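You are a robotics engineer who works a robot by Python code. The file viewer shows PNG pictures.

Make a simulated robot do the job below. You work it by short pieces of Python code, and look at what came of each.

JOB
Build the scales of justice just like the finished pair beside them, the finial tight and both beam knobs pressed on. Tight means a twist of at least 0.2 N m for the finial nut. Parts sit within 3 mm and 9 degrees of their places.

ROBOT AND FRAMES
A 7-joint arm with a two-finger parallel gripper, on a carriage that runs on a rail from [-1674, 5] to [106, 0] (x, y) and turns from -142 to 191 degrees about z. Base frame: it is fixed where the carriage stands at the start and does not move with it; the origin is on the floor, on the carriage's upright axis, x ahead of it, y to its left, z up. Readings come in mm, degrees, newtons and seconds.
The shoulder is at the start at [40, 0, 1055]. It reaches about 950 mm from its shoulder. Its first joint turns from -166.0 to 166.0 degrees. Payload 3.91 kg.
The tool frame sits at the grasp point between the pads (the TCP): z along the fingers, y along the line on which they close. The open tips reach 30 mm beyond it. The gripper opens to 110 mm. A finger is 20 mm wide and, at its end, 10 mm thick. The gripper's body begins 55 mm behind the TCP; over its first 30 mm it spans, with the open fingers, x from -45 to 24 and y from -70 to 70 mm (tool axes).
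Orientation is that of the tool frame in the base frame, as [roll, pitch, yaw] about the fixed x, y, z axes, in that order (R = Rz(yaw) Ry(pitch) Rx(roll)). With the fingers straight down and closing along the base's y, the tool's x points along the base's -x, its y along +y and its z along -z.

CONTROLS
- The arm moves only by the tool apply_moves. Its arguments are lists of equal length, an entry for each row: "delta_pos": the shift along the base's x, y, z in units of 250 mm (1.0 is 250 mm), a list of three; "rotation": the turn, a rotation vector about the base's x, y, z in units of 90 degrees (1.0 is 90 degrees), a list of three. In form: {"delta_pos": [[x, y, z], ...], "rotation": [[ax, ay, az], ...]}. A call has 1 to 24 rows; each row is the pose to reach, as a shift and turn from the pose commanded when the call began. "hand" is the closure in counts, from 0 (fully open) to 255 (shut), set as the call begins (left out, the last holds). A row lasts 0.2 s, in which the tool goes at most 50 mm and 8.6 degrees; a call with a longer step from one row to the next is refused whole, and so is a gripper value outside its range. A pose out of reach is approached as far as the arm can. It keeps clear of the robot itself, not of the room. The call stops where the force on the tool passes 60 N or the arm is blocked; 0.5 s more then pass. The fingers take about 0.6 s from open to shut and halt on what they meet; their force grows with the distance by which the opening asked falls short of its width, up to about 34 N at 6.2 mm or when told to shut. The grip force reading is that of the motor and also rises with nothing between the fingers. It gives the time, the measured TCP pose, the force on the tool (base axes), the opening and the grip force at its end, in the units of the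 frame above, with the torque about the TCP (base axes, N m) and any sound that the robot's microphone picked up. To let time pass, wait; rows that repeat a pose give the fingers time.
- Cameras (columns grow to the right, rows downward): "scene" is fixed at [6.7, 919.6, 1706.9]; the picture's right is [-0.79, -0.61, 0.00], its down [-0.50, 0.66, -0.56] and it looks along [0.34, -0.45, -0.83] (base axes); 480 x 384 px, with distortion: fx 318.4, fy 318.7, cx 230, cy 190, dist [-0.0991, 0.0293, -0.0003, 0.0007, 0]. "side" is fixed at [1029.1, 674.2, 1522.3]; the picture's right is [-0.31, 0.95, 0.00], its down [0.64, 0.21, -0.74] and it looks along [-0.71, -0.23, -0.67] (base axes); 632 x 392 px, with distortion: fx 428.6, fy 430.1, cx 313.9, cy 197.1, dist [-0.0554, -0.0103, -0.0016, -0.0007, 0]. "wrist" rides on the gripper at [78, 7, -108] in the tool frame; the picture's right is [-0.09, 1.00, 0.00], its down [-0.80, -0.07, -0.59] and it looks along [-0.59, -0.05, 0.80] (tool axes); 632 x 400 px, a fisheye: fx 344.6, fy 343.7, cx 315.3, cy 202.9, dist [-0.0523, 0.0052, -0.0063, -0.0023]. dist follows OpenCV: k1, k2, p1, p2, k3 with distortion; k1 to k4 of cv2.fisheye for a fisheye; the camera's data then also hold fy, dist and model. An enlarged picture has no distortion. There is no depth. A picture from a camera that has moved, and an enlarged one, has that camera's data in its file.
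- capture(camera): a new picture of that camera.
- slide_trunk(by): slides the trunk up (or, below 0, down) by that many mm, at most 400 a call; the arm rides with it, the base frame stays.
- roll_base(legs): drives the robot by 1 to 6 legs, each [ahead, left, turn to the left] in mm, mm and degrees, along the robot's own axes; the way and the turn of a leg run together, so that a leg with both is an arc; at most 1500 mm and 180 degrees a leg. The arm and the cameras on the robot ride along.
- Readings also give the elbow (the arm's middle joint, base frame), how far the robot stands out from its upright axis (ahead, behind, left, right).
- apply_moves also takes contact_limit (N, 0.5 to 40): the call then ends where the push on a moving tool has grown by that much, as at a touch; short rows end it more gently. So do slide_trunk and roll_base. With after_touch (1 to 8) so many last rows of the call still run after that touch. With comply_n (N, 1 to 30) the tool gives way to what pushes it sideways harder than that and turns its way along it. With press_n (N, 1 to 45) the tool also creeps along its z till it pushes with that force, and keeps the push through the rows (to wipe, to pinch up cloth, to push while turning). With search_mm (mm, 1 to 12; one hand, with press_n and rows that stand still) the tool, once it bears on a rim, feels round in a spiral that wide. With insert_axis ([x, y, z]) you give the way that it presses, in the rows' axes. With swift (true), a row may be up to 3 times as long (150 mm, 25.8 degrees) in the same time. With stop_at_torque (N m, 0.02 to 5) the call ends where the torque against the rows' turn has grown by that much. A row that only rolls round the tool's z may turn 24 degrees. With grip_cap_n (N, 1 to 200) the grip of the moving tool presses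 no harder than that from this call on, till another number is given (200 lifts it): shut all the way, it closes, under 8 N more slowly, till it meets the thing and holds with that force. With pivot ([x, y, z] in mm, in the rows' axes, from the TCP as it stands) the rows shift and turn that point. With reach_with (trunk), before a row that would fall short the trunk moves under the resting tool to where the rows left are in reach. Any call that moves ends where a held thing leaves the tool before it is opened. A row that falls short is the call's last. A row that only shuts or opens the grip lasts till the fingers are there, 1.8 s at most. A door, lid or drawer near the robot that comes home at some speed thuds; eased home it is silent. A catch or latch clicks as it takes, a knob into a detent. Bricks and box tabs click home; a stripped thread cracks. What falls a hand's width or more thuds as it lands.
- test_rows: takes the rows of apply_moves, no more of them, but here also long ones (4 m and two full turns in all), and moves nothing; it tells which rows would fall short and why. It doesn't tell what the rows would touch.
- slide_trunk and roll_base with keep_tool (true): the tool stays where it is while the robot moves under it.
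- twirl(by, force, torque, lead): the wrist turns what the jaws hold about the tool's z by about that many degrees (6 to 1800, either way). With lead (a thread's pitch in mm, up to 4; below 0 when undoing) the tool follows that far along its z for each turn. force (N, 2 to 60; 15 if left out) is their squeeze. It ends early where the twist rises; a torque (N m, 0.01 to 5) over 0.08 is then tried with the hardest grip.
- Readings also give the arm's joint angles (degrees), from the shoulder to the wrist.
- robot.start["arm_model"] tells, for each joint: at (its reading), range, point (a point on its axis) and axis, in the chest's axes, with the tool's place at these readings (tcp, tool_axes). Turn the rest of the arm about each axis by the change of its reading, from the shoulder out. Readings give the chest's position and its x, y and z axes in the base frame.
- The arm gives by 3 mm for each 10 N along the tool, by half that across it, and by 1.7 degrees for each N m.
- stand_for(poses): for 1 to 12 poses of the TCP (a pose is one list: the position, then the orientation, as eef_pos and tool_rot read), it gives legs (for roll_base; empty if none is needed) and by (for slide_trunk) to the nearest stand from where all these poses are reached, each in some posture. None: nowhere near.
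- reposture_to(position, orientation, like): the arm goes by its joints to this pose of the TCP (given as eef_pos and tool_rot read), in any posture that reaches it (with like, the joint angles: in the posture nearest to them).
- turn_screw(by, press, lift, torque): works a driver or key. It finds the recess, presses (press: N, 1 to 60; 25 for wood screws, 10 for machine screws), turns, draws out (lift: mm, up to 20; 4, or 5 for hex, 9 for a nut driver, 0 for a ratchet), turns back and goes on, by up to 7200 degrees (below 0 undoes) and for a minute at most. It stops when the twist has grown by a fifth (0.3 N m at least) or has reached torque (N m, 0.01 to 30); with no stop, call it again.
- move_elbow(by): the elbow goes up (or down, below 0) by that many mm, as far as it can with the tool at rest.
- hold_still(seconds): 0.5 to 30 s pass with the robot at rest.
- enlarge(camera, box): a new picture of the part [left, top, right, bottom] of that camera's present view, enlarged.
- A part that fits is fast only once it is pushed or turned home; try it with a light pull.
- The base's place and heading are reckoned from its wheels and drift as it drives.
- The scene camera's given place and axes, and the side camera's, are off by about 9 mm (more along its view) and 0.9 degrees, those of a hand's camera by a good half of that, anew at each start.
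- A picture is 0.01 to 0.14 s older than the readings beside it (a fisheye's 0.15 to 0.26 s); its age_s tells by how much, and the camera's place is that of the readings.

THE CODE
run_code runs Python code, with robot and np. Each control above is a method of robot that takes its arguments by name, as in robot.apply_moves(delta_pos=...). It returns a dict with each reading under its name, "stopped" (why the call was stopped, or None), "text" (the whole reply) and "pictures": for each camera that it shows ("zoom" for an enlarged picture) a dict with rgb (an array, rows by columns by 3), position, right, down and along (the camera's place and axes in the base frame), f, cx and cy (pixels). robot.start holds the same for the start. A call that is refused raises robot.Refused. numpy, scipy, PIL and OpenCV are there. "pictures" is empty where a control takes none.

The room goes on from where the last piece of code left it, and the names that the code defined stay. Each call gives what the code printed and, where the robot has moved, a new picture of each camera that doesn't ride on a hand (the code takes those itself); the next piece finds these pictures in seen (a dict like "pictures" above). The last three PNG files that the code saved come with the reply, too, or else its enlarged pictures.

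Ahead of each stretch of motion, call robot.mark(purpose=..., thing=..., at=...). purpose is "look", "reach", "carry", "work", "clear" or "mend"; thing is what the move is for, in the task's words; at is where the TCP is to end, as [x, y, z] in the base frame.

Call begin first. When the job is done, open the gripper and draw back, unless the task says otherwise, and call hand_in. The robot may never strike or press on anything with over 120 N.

Request:
begin()

```text
The code runs in /workdir/runs/start0.
t: 0.0
eef_pos: [482.7, 98.4, 1141.9]
tool_rot: [-179.9, -0.1, -180.0]
contact_force: [0.0, 0.0, 0.5]
wrist_torque: [-0.01, -0.04, -0.01]
width: 109.8
finger_force: 0.0
joint angles: [-17.5, 9.4, -5.7, 99.0, 1.0, 71.7, 11.6]
elbow: [136.6, 27.0, 1424.4]
trunk travel left (down, up): [-500.0, 90.0]
robot x, y, heading: [-0.1, -0.2, 0.3]
stands out: [528.0, 1884.0, 277.0, 209.0]
chest position: [0.1, 0.4, 1056.0]
chest axes: [[1.0, 0.0, 0.0], [0.0, 1.0, 0.0], [0.0, 0.0, 1.0]]
at 0 s; pictures: scene, side
```

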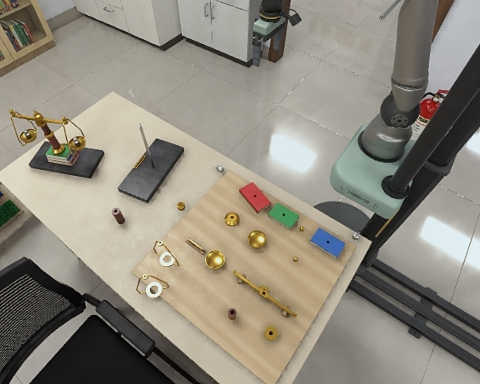

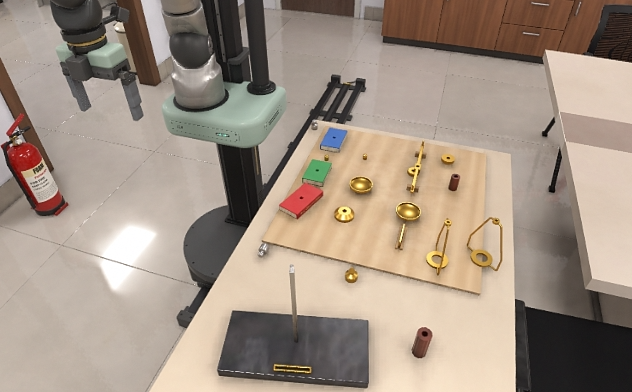

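```python
import numpy as np, cv2
from PIL import Image
print({k:(v if k not in('pictures',) else list(v.keys())) for k,v in robot.start.items() if k!='text'})
for k,v in robot.start['pictures'].items():
    print(k,{a:(b if a!='rgb' else b.shape) for a,b in v.items()})
def Z(cam,box,name):
    r=robot.enlarge(camera=cam,box=box)
    p=r['pictures']['zoom']
    Image.fromarray(p['rgb']).save(name+'.png')
    print(name,{a:(b if a!='rgb' else b.shape) for a,b in p.items()})
    return p
z1=Z('scene',[0,95,115,187],'model')
z2=Z('scene',[100,115,220,235],'base')
z3=Z('scene',[130,170,350,350],'parts')
```

```text
{'stopped': None, 't': 0.0, 'eef_pos': [482.7, 98.4, 1141.9], 'tool_rot': [-179.9, -0.1, -180.0], 'contact_force': [0.0, 0.0, 0.5], 'wrist_torque': [-0.01, -0.04, -0.01], 'width': 109.8, 'finger_force': 0.0, 'joint angles': [-17.5, 9.4, -5.7, 99.0, 1.0, 71.7, 11.6], 'elbow': [136.6, 27.0, 1424.4], 'trunk travel left (down, up)': [-500.0, 90.0], 'robot x, y, heading': [-0.1, -0.2, 0.3], 'stands out': [528.0, 1884.0, 277.0, 209.0], 'chest position': [0.1, 0.4, 1056.0], 'chest axes': [[1.0, 0.0, 0.0], [0.0, 1.0, 0.0], [0.0, 0.0, 1.0]], 'pictures': ['scene', 'wrist', 'side'], 'arm_model': {'at': [-17.53, 9.38, -5.68, 99.0, 0.98, 71.66, 11.61], 'range': [[-164.0, 164.0], [-84.0, 118.0], [-147.0, 147.0], [2.0, 147.0], [-164.0, 164.0], [-115.0, 115.0], [-172.0, 172.0]], 'point': [[40.0, 0.0, -160.0], [40.0, 0.0, 0.0], [57.7, 5.6, 112.5], [135.6, 26.3, 368.8], [254.2, 51.3, 368.4], [481.8, 98.1, 291.4], [481.8, 98.1, 221.4]], 'axis': [[0.0, 0.0, -1.0], [-0.3012, 0.9536, 0.0], [0.1554, 0.0491, 0.9866], [-0.2066, 0.9783, -0.0161], [0.9298, 0.1912, -0.3146], [-0.2014, 0.9795, 0.0001], [0.0001, 0.0001, -1.0]], 'slides': [False, False, False, False, False, False, False], 'tcp':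 [481.8, 98.1, 86.4], 'tool_axes': [[-1.0, -0.0001, -0.0001], [-0.0001, 1.0, 0.0001], [0.0001, 0.0001, -1.0]]}}
scene {'position': array([   6.7,  919.6, 1706.9]), 'right': array([-0.7935, -0.6086,  0.    ]), 'down': array([-0.5026,  0.6554, -0.5638]), 'along': array([ 0.3431, -0.4474, -0.8259]), 'f': 318.4, 'cx': 230.0, 'cy': 190.0, 'fy': 318.7, 'dist': array([-0.0991,  0.0293, -0.0003,  0.0007,  0.    ]), 'model': 'radial', 'age_s': 0.044, 'rgb': (384, 480, 3)}
wrist {'position': array([ 402.9,  105.1, 1251.4]), 'right': array([8.740e-02, 9.961e-01, 2.000e-04]), 'down': array([ 0.8013, -0.0704,  0.5942]), 'along': array([ 0.5919, -0.0518, -0.8043]), 'f': 344.6, 'cx': 315.3, 'cy': 202.9, 'fy': 343.7, 'dist': array([-0.0523,  0.0052, -0.0063, -0.0023]), 'model': 'fisheye', 'age_s': 0.211, 'rgb': (400, 632, 3)}
side {'position': array([1029.1,  674.2, 1522.3]), 'right': array([-0.3062,  0.952 ,  0.    ]), 'down': array([ 0.6386,  0.2054, -0.7416]), 'along': array([-0.706 , -0.2271, -0.6708]), 'f': 428.6, 'cx': 313.9, 'cy': 197.1, 'fy': 430.1, 'dist': array([-0.0554, -0.0103, -0.0016, -0.0007,  0.    ]), 'model': 'radial', 'age_s': 0.036, 'rgb': (392, 632, 3)}
model {'position': array([   6.7,  919.6, 1706.9]), 'right': array([-0.7935, -0.6086,  0.    ]), 'down': array([-0.5026,  0.6554, -0.5638]), 'along': array([ 0.3431, -0.4474, -0.8259]), 'f': 1203.1, 'cx': 920.3, 'cy': 387.3, 'age_s': 0.044, 'rgb': (384, 480, 3)}
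base {'position': array([   6.7,  919.6, 1706.9]), 'right': array([-0.7935, -0.6086,  0.    ]), 'down': array([-0.5026,  0.6554, -0.5638]), 'along': array([ 0.3431, -0.4474, -0.8259]), 'f': 998.7, 'cx': 464.2, 'cy': 240.1, 'age_s': 0.044, 'rgb': (384, 480, 3)}
parts {'position': array([   6.7,  919.6, 1706.9]), 'right': array([-0.7935, -0.6086,  0.    ]), 'down': array([-0.5026,  0.6554, -0.5638]), 'along': array([ 0.3431, -0.4474, -0.8259]), 'f': 656.7, 'cx': 218.4, 'cy': 41.6, 'age_s': 0.044, 'rgb': (384, 480, 3)}
at 0 s; pictures: model.png, base.png, parts.png
```

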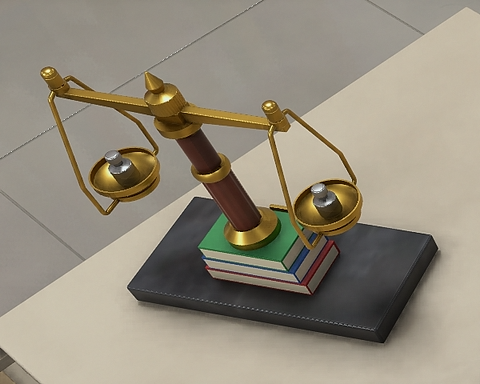

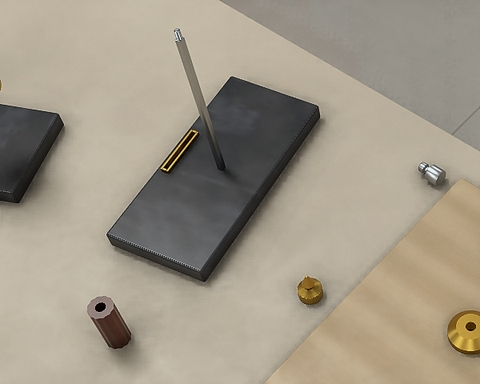

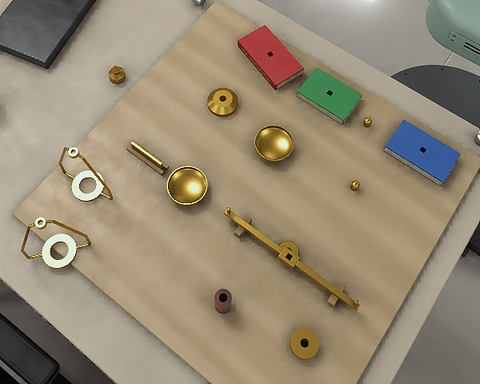

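```python
ZS={}
def Z(cam,box,name,s=2):
    r=robot.enlarge(camera=cam,box=box)
    p=r['pictures']['zoom']
    im=Image.fromarray(p['rgb']); im=im.resize((im.width*s,im.height*s),Image.BICUBIC)
    im.save(name+'.png'); ZS[name]=p
    print(name,p['rgb'].shape,p['f'],p['cx'],p['cy'])
    return p
Z('scene',[5,100,85,164],'m1')
Z('scene',[25,120,105,184],'m2')
Z('scene',[5,105,55,145],'m3');
```

```text
m1 (384, 480, 3) 1708.2 1275.2 517.7
m2 (384, 480, 3) 1748.7 1177.6 409.1
m3 (384, 480, 3) 2691.2 2007.7 766.5
at 0 s; pictures: m1.png, m2.png, m3.png
```

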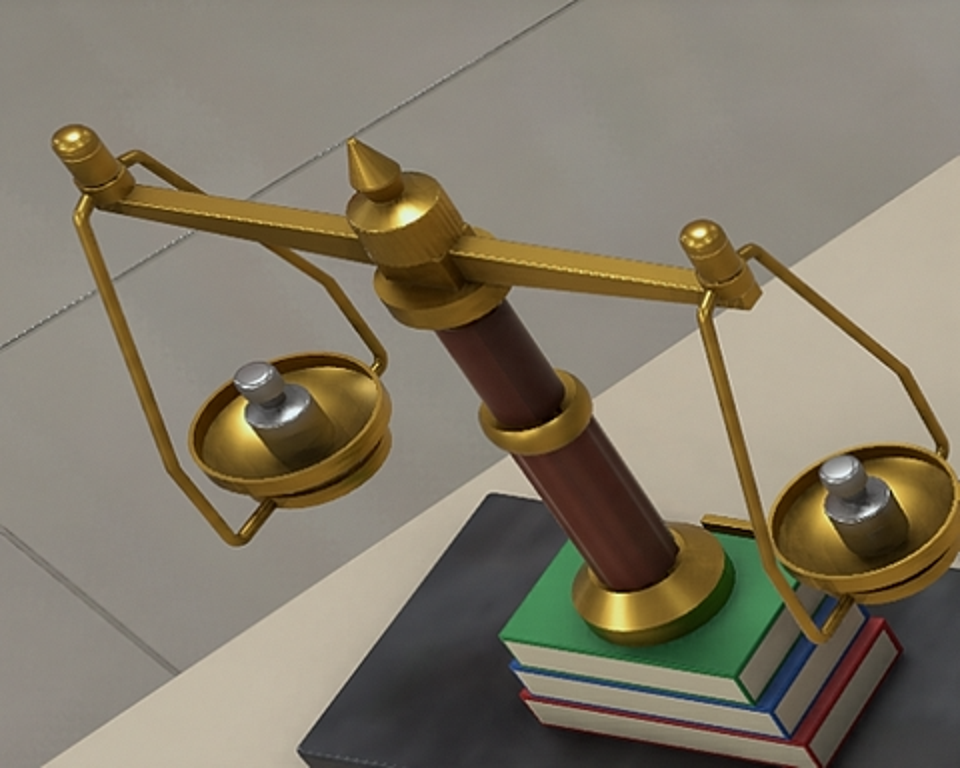

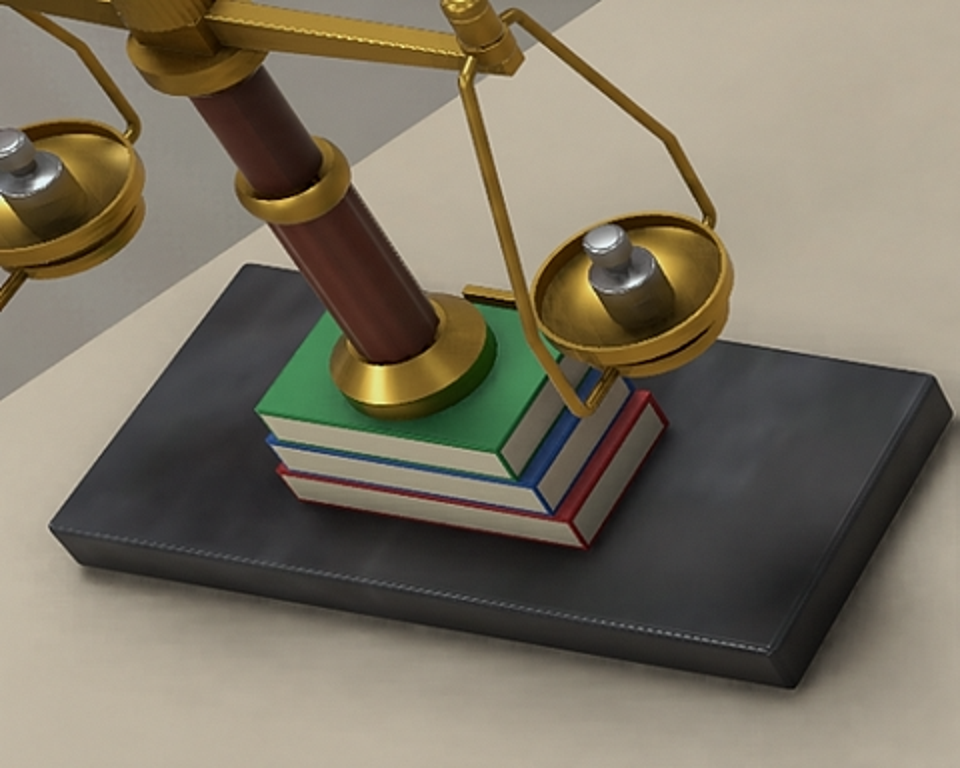

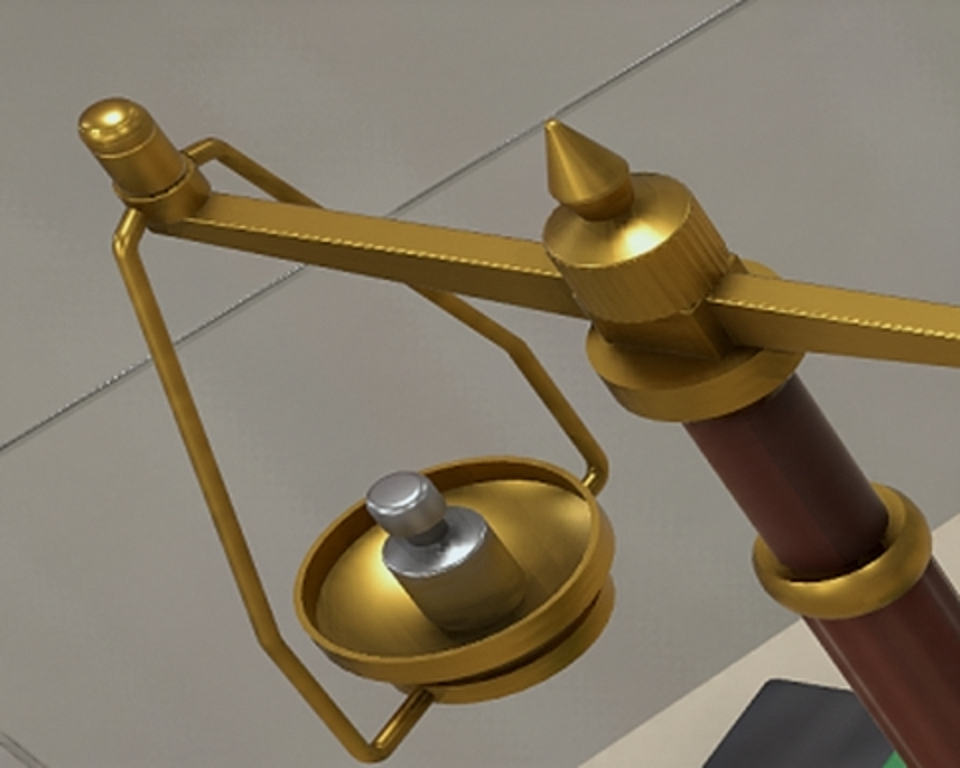

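```python
Z('side',[250,110,410,270],'s1')
Z('side',[380,125,520,290],'s2')
Z('side',[200,250,450,392],'s3');
```

```text
s1 (389, 632, 3) 1041.6 276.3 211.7
s2 (389, 632, 3) 997.3 -5.5 169.4
s3 (389, 632, 3) 1062.6 287.1 -116.9
at 0 s; pictures: s1.png, s2.png, s3.png
```

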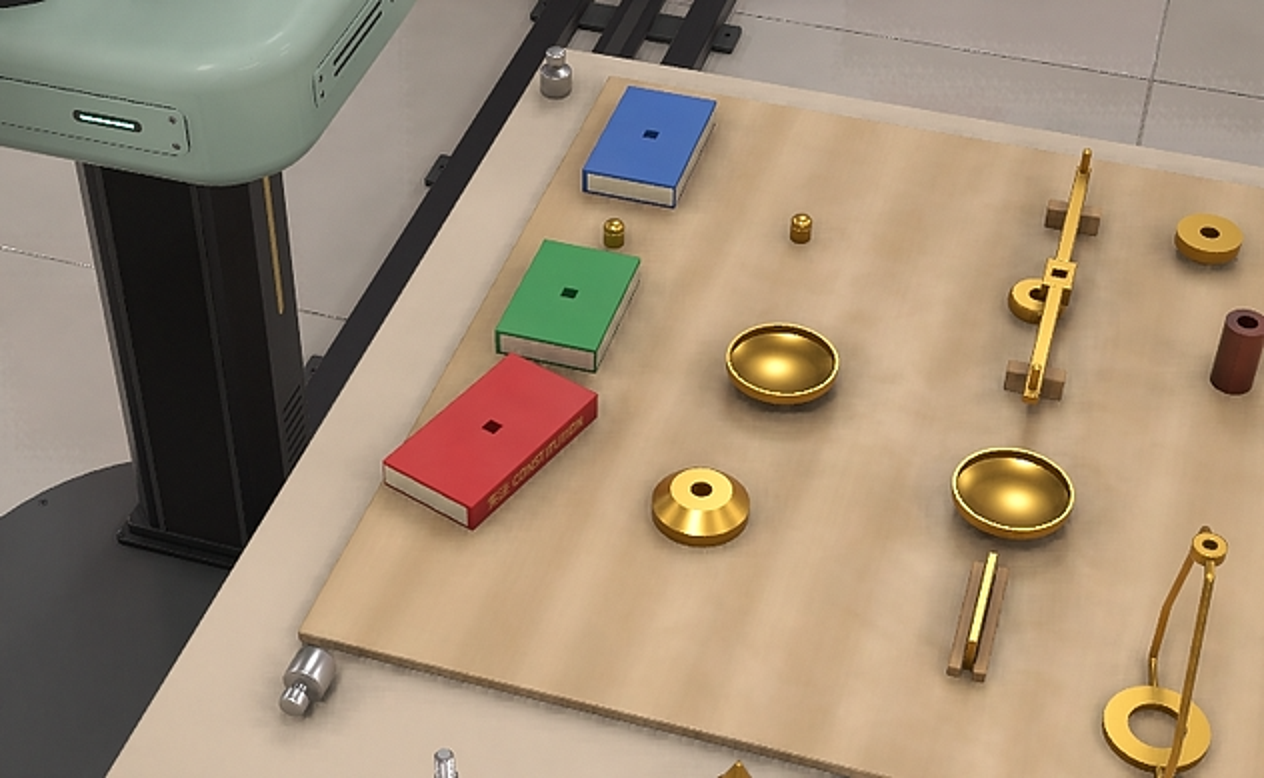

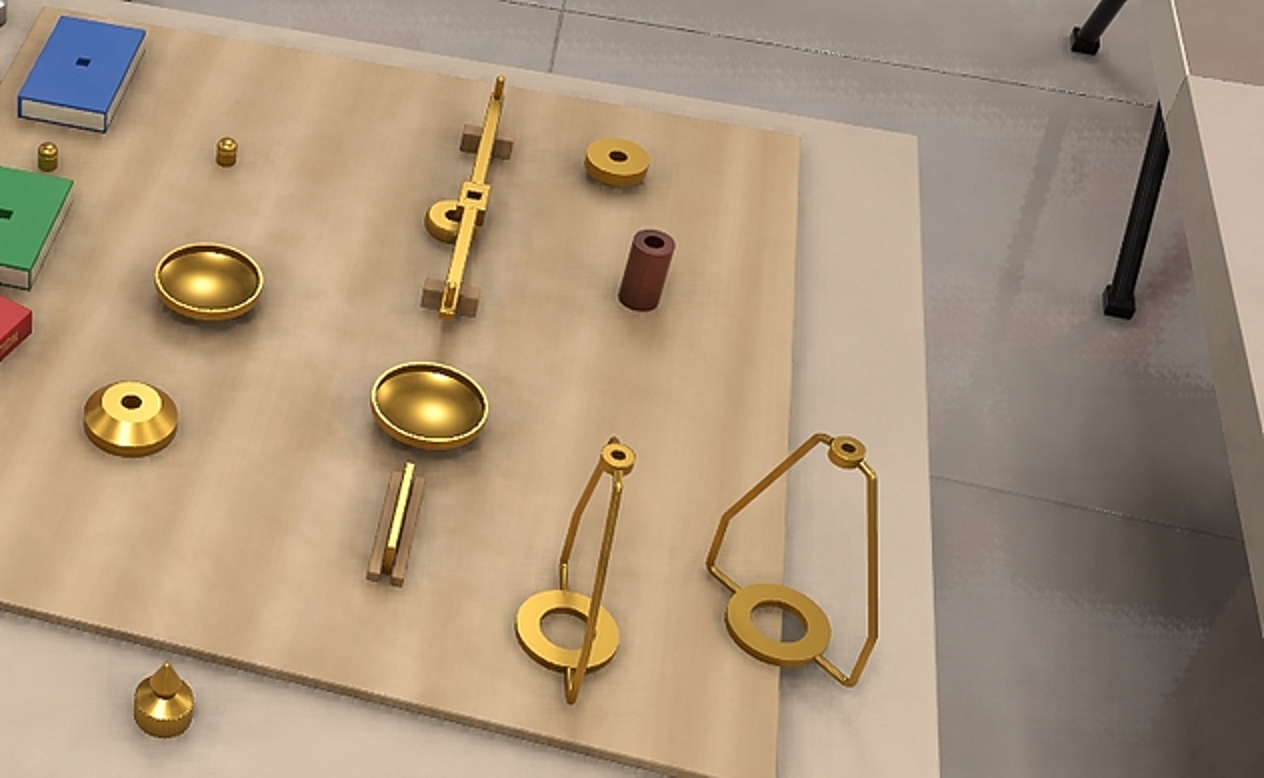

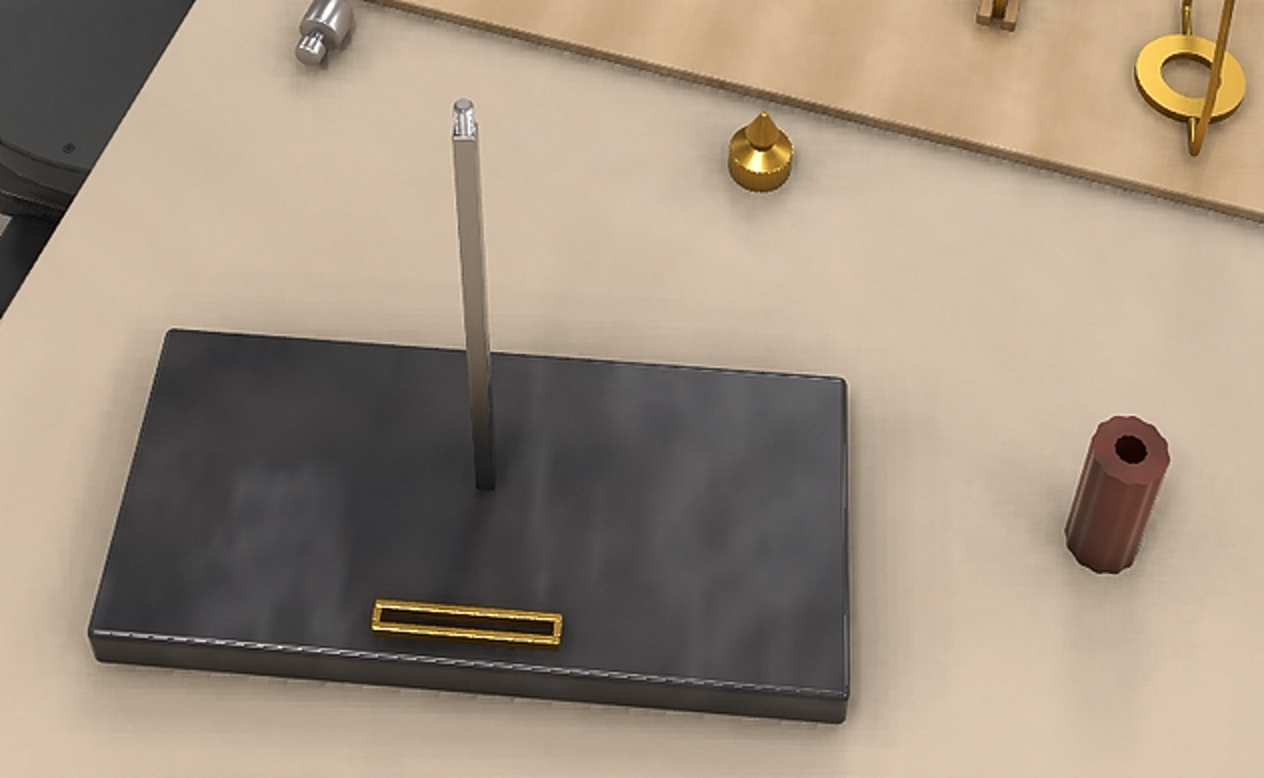

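```python
Image.fromarray(robot.start['pictures']['wrist']['rgb']).save('w0.png')
Z('scene',[228,170,308,234],'a1')
Z('scene',[290,210,370,274],'a2');
```

```text
a1 (384, 480, 3) 1896.6 11.9 119.8
a2 (384, 480, 3) 1836.0 -347.4 -113.9
at 0 s; pictures: w0.png, a1.png, a2.png
```

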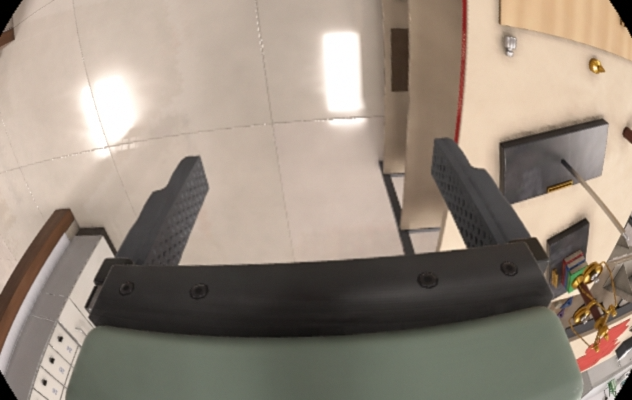

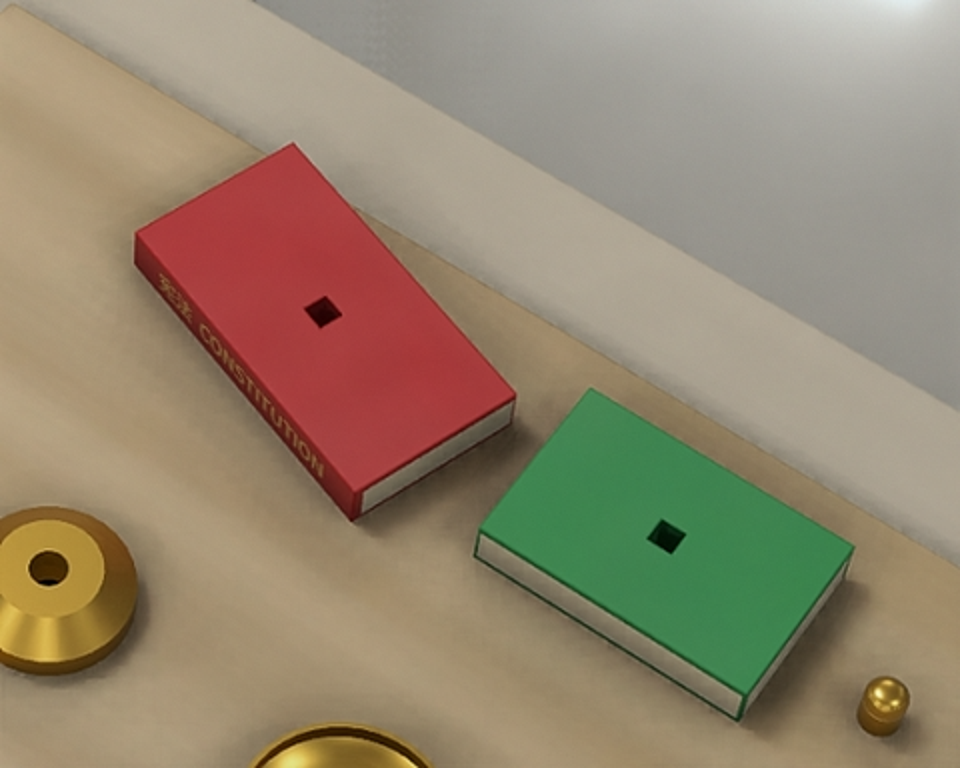

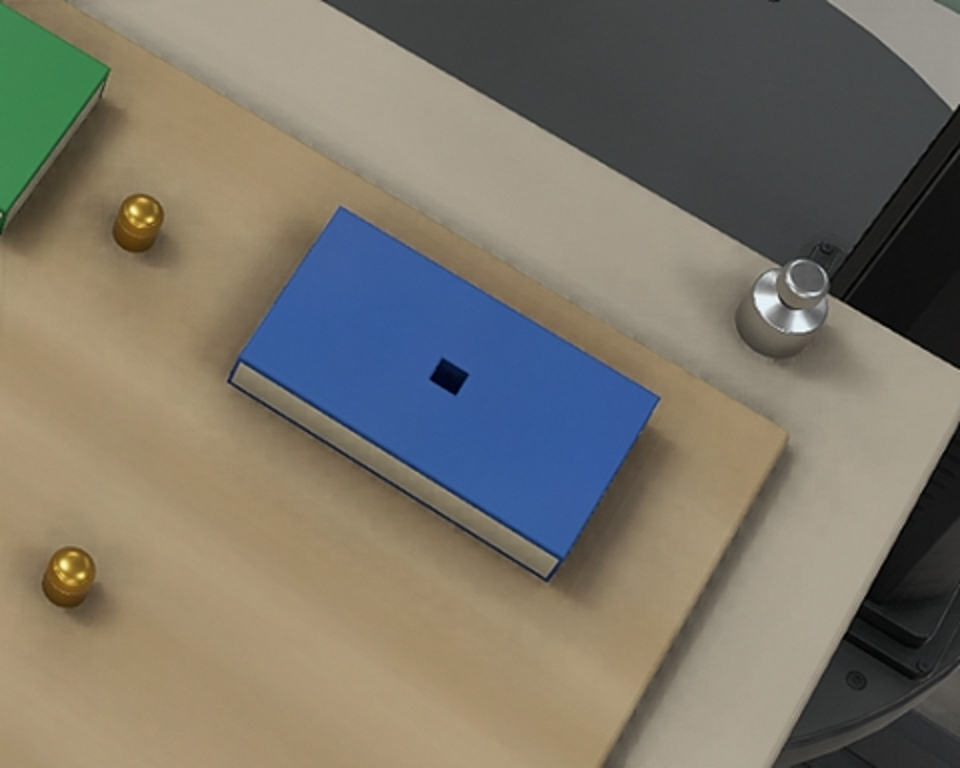

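```python
Z('scene',[220,262,310,344],'a3')
Z('scene',[125,232,205,304],'a4')
Z('scene',[170,195,270,275],'a5');
```

```text
a3 (384, 480, 3) 1421.0 79.3 -322.8
a4 (384, 480, 3) 1639.5 581.6 -216.7
a5 (384, 480, 3) 1511.4 288.1 -23.7
at 0 s; pictures: a3.png, a4.png, a5.png
```

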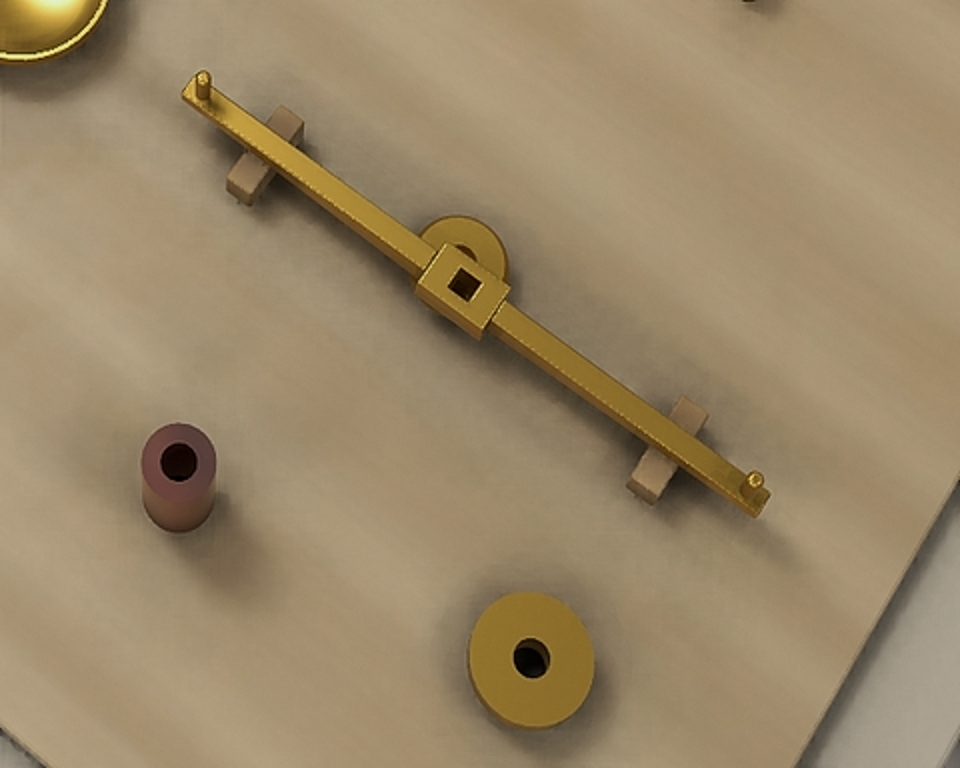

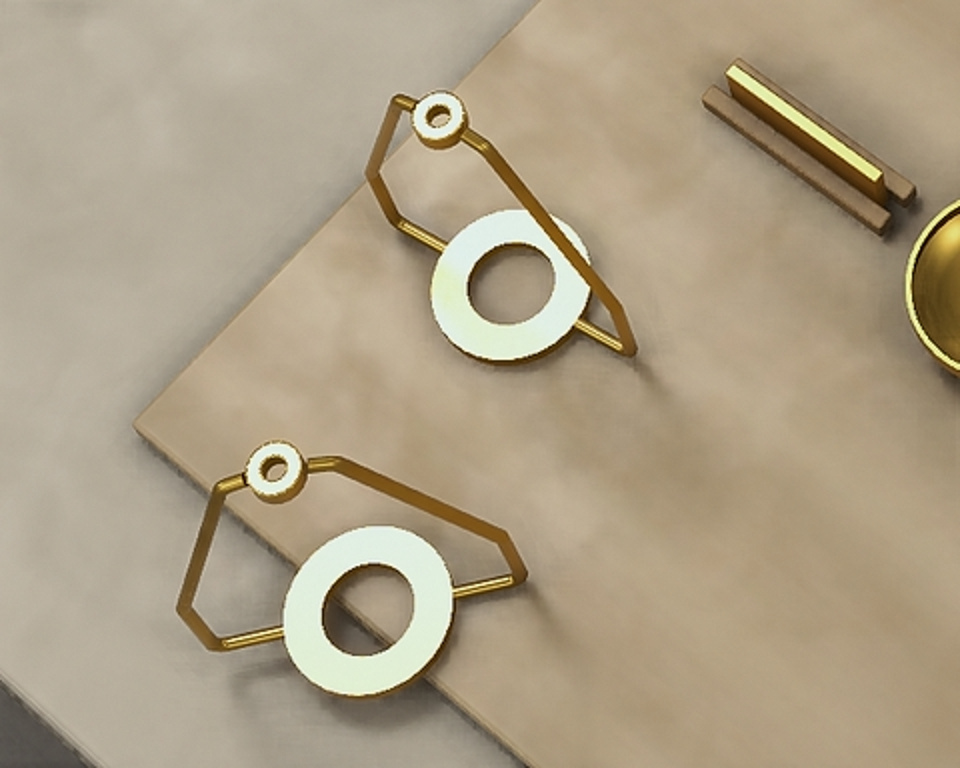

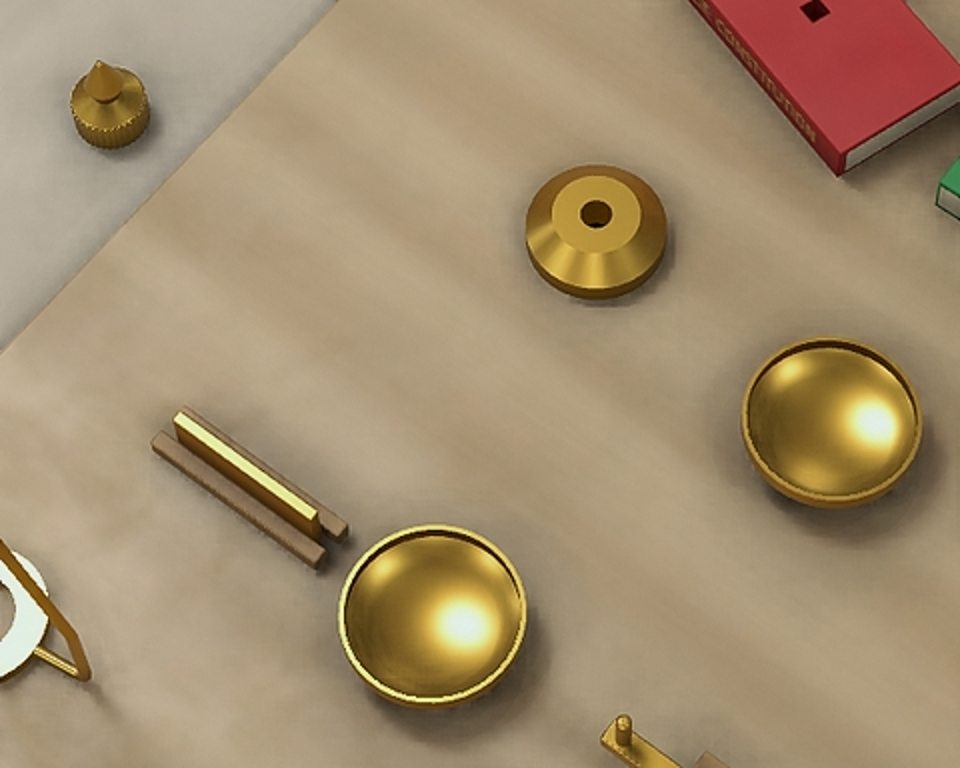

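```python
Z('wrist',[535,205,632,345],'w1')
Z('wrist',[490,100,632,230],'w2')
Z('wrist',[470,0,632,110],'w3');
```

```text
w1 (632, 632, 3) 664.7 -507.4 57.2
w2 (632, 632, 3) 625.7 -354.4 437.2
w3 (632, 632, 3) 343.3 -104.3 736.0
at 0 s; pictures: w1.png, w2.png, w3.png
```

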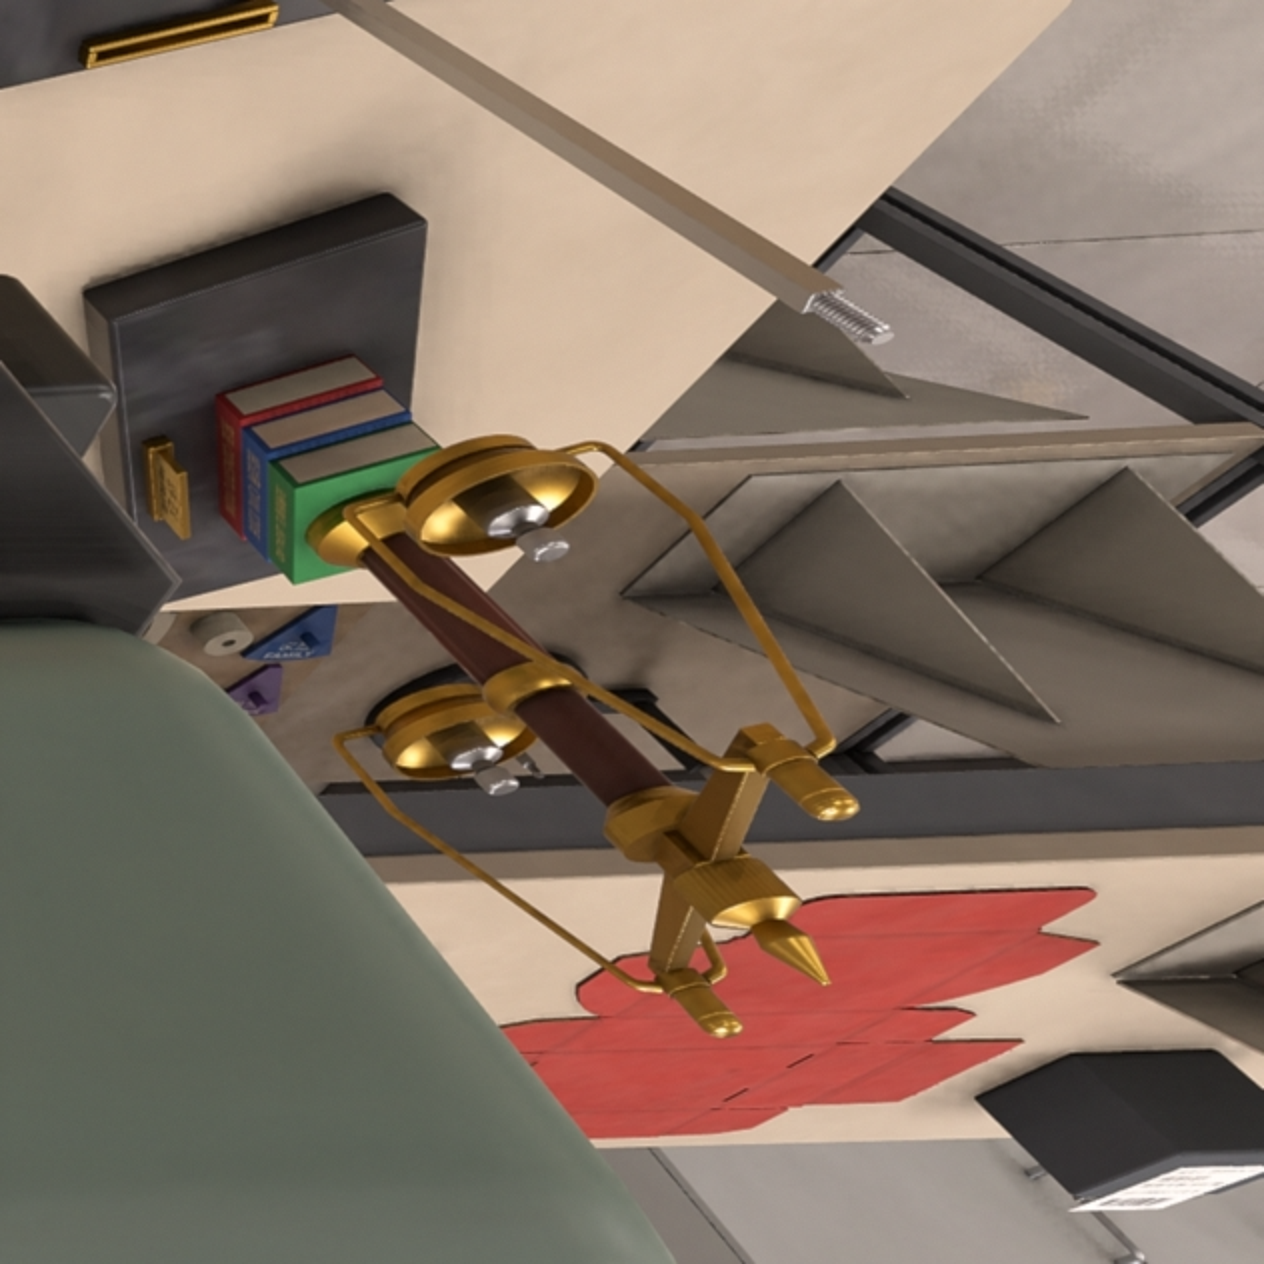

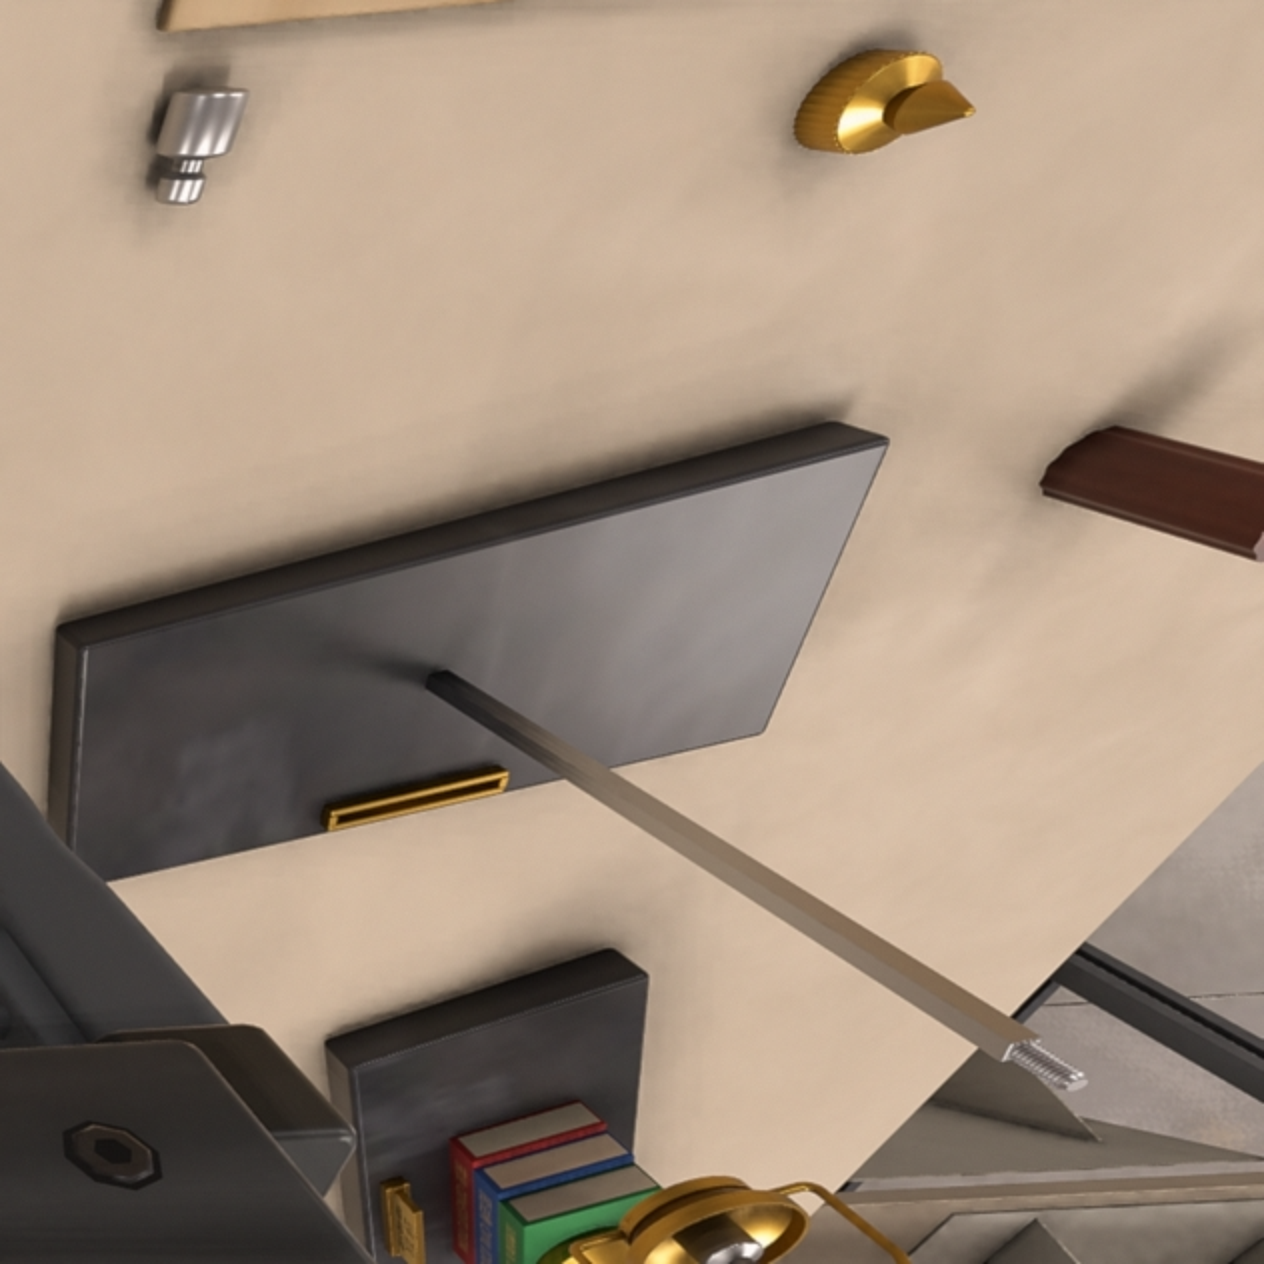

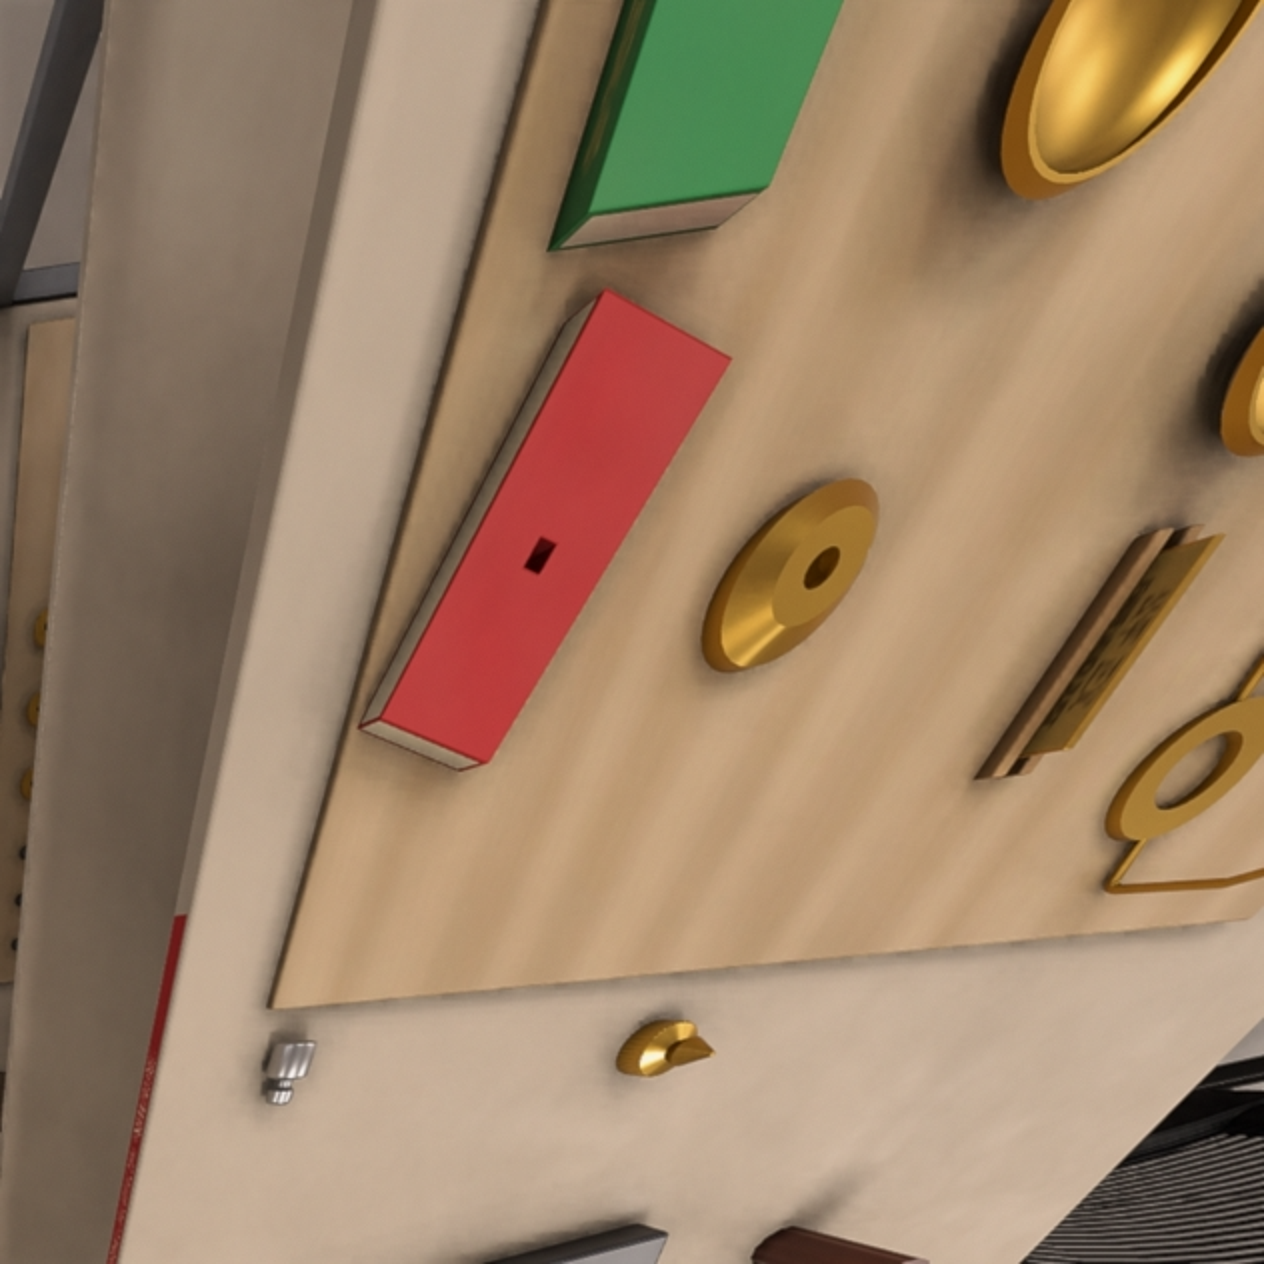

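```python
from scipy.spatial.transform import Rotation as Rot
from scipy.optimize import least_squares
def ray(p,u,v,s=2):
    u=(u+0.5)/s-0.5; v=(v+0.5)/s-0.5
    d=p['along']+p['right']*(u-p['cx'])/p['f']+p['down']*(v-p['cy'])/p['f']
    return np.array(p['position'],float),d/np.linalg.norm(d)
def tri(rs):
    A=np.zeros((3,3));b=np.zeros(3)
    for o,d in rs:
        M=np.eye(3)-np.outer(d,d);A+=M;b+=M@o
    X=np.linalg.solve(A,b)
    return X,[round(float(np.linalg.norm(np.cross(X-o,d))),1) for o,d in rs]
np.set_printoptions(precision=2,suppress=True,linewidth=160)
ZS['base']=z2;ZS['parts']=z3;ZS['model']=z1
Z('scene',[105,115,195,207],'b1')
OBS={
'red_hole':[('a1',322,312),('s1',492,427),('w3',541,556)],
'red_c1':[('a1',293,143),('s1',384,463),('w3',380,718)],
'red_c2':[('a1',135,235),('s1',471,504),('w3',488,762)],
'red_c3':[('a1',357,491),('s1',598,395),('w3',731,358)],
'red_c4':[('a1',516,396),('s1',511,353),('w3',607,289)],
'green_hole':[('a1',666,537),('s1',569,293)],
'green_c1':[('a1',590,388),('s1',496,332),('w3',590,214)],
'green_c2':[('a1',478,531),('s1',596,349),('w3',770,186)],
'green_c3':[('a1',746,697),('s1',640,257)],
'green_c4':[('a1',854,548),('s1',545,240)],
'blue_hole':[('a2',449,376),('s1',651,134)],
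'blue_c1':[('a2',341,207),('s1',584,172)],
'blue_c2':[('a2',238,359),('s1',677,186)],
'blue_c3':[('a2',562,559),('s1',716,100)],
'blue_c4':[('a2',660,398),('s1',629,86)],
'foot':[('a5',596,213),('s1',701,489),('w3',822,568)],
'fin_tip':[('a5',99,61),('s3',764,112),('w2',973,112)],
'beam_hole':[('a3',464,285),('s2',474,195)],
'pin1':[('a3',203,77),('s2',451,286)],
'pin2':[('a3',756,479),('s2',500,79)],
'upcol':[('a3',178,462),('s2',654,242)],
'cap':[('a3',531,658),('s2',618,156)],
'h1top':[('a4',439,116),('s2',618,455)],
'h2top':[('a4',275,468),('s2',848,448)],
'h1ring':[('a4',511,284),('s2',567,626)],
'h2ring':[('a4',368,609),('s2',779,620)],
'w1top':[('a2',806,277),('s1',556,51)],
'knob1':[('a2',141,209),('s1',614,225)],
'knob2':[('a2',71,563),('s1',801,220)],
'pan1':[('a5',832,420),('s1',782,360)],
'pan2':[('a5',433,614),('s1',1013,490)],
'board1':[('a1',13,5),('s1',299,633),('w3',273,1005)],
'board2':[('a2',788,430),('s1',611,77)],
'rodtop':[('s3',463,103),('w2',1077,1083)],
'base1':[('s3',169,330),('w2',84,648)],
'base2':[('s3',846,380),('w2',888,440)],
'base3':[('s3',849,695),('w2',765,733)],
}
for k,o in OBS.items():
    X,e=tri([ray(ZS[n],u,v) for n,u,v in o]);print(k,X,e)
```

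```text
b1 (384, 480, 3) 1304.6 573.2 313.3
red_hole [297.83 408.04 818.51] [3.2, 1.8, 3.0]
red_c1 [337.91 364.69 817.02] [2.9, 1.5, 2.5]
red_c2 [355.17 417.36 818.51] [3.1, 1.5, 3.1]
red_c3 [257.18 450.79 818.26] [3.8, 2.0, 3.2]
red_c4 [239.42 398.48 818.29] [3.3, 2.1, 3.1]
green_hole [180.48 409.39 815.22] [1.1, 1.1]
green_c1 [224.58 384.57 818.04] [3.6, 2.3, 3.1]
green_c2 [224.07 440.4  818.72] [3.3, 1.7, 3.2]
green_c3 [138.03 437.53 815.23] [0.9, 0.9]
green_c4 [138.5  381.72 814.94] [1.5, 1.5]
blue_hole [ 20.04 409.13 816.  ] [2.5, 2.5]
blue_c1 [ 66.88 381.38 814.19] [2.9, 2.9]
blue_c2 [ 66.63 438.24 815.83] [2.1, 2.1]
blue_c3 [-26.86 437.27 816.18] [2.2, 2.2]
blue_c4 [-26.88 381.4  815.73] [2.9, 2.9]
foot [309.97 519.69 819.14] [4.0, 1.6, 3.8]
fin_tip [478.4  579.97 831.13] [4.7, 1.2, 4.6]
beam_hole [ 88.96 660.18 821.14] [1.9, 1.9]
pin1 [189.73 659.81 834.62] [1.4, 1.4]
pin2 [-11.41 659.53 834.99] [2.5, 2.5]
upcol [124.94 758.63 839.09] [1.8, 1.8]
cap [ 14.46 735.39 813.1 ] [2.5, 2.5]
h1top [379.67 745.65 916.82] [0.5, 0.5]
h2top [345.31 838.17 916.88] [1.1, 1.1]
h1ring [379.08 745.92 803.51] [0.5, 0.5]
h2ring [344.98 838.62 803.39] [1.3, 1.3]
w1top [-42.03 329.29 821.9 ] [2.9, 2.9]
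knob1 [109.88 413.2  812.67] [2.0, 2.0]
knob2 [ 72.63 513.09 812.63] [2.3, 2.3]
pan1 [200.52 532.66 815.61] [1.1, 1.1]
pan2 [261.39 662.38 815.22] [1.3, 1.3]
board1 [441.52 362.17 799.62] [2.7, 1.5, 2.5]
board2 [-58.53 360.08 799.33] [3.7, 3.7]
rodtop [ 664.47  522.8  1034.37] [0.1, 0.1]
base1 [641.11 386.34 818.27] [0.3, 0.3]
base2 [584.21 637.11 819.49] [0.6, 0.6]
base3 [700.82 663.49 820.99] [0.8, 0.8]
at 0 s; pictures: b1.png
```

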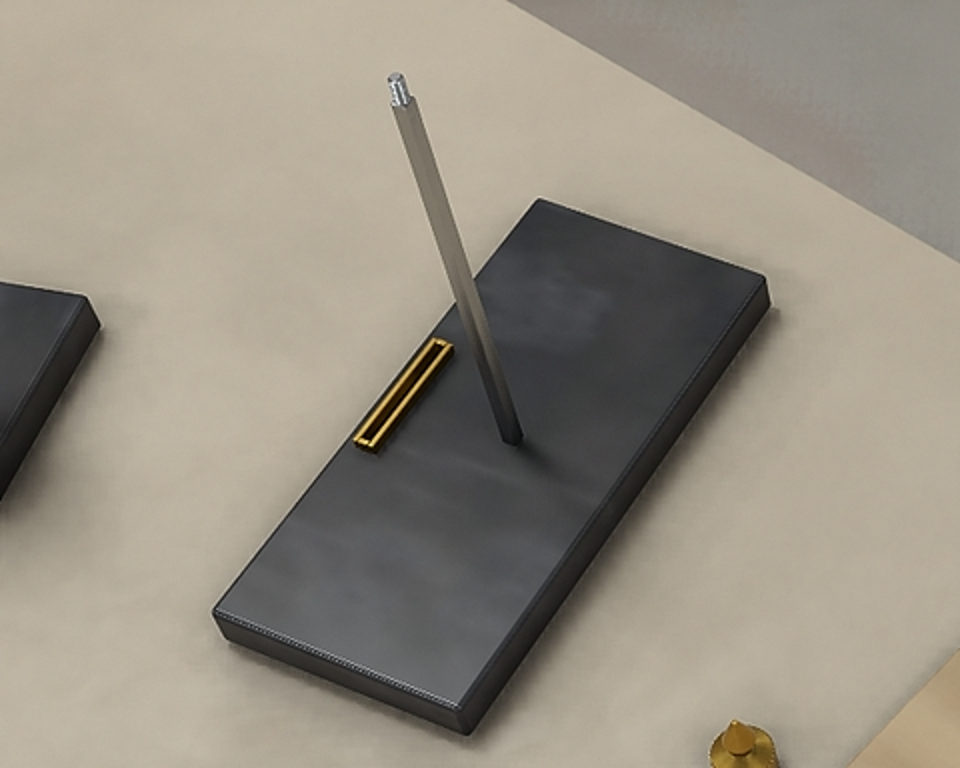

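```python
Z('side',[20,0,180,130],'g1')
Z('scene',[225,0,325,80],'g2')
Z('wrist',[140,110,500,330],'g3');
```

```text
g1 (389, 632, 3) 1211.3 940.5 579.2
g2 (384, 480, 3) 1412.1 32.3 876.8
g3 (632, 632, 3) 504.5 305.2 282.9
at 0 s; pictures: g1.png, g2.png, g3.png
```

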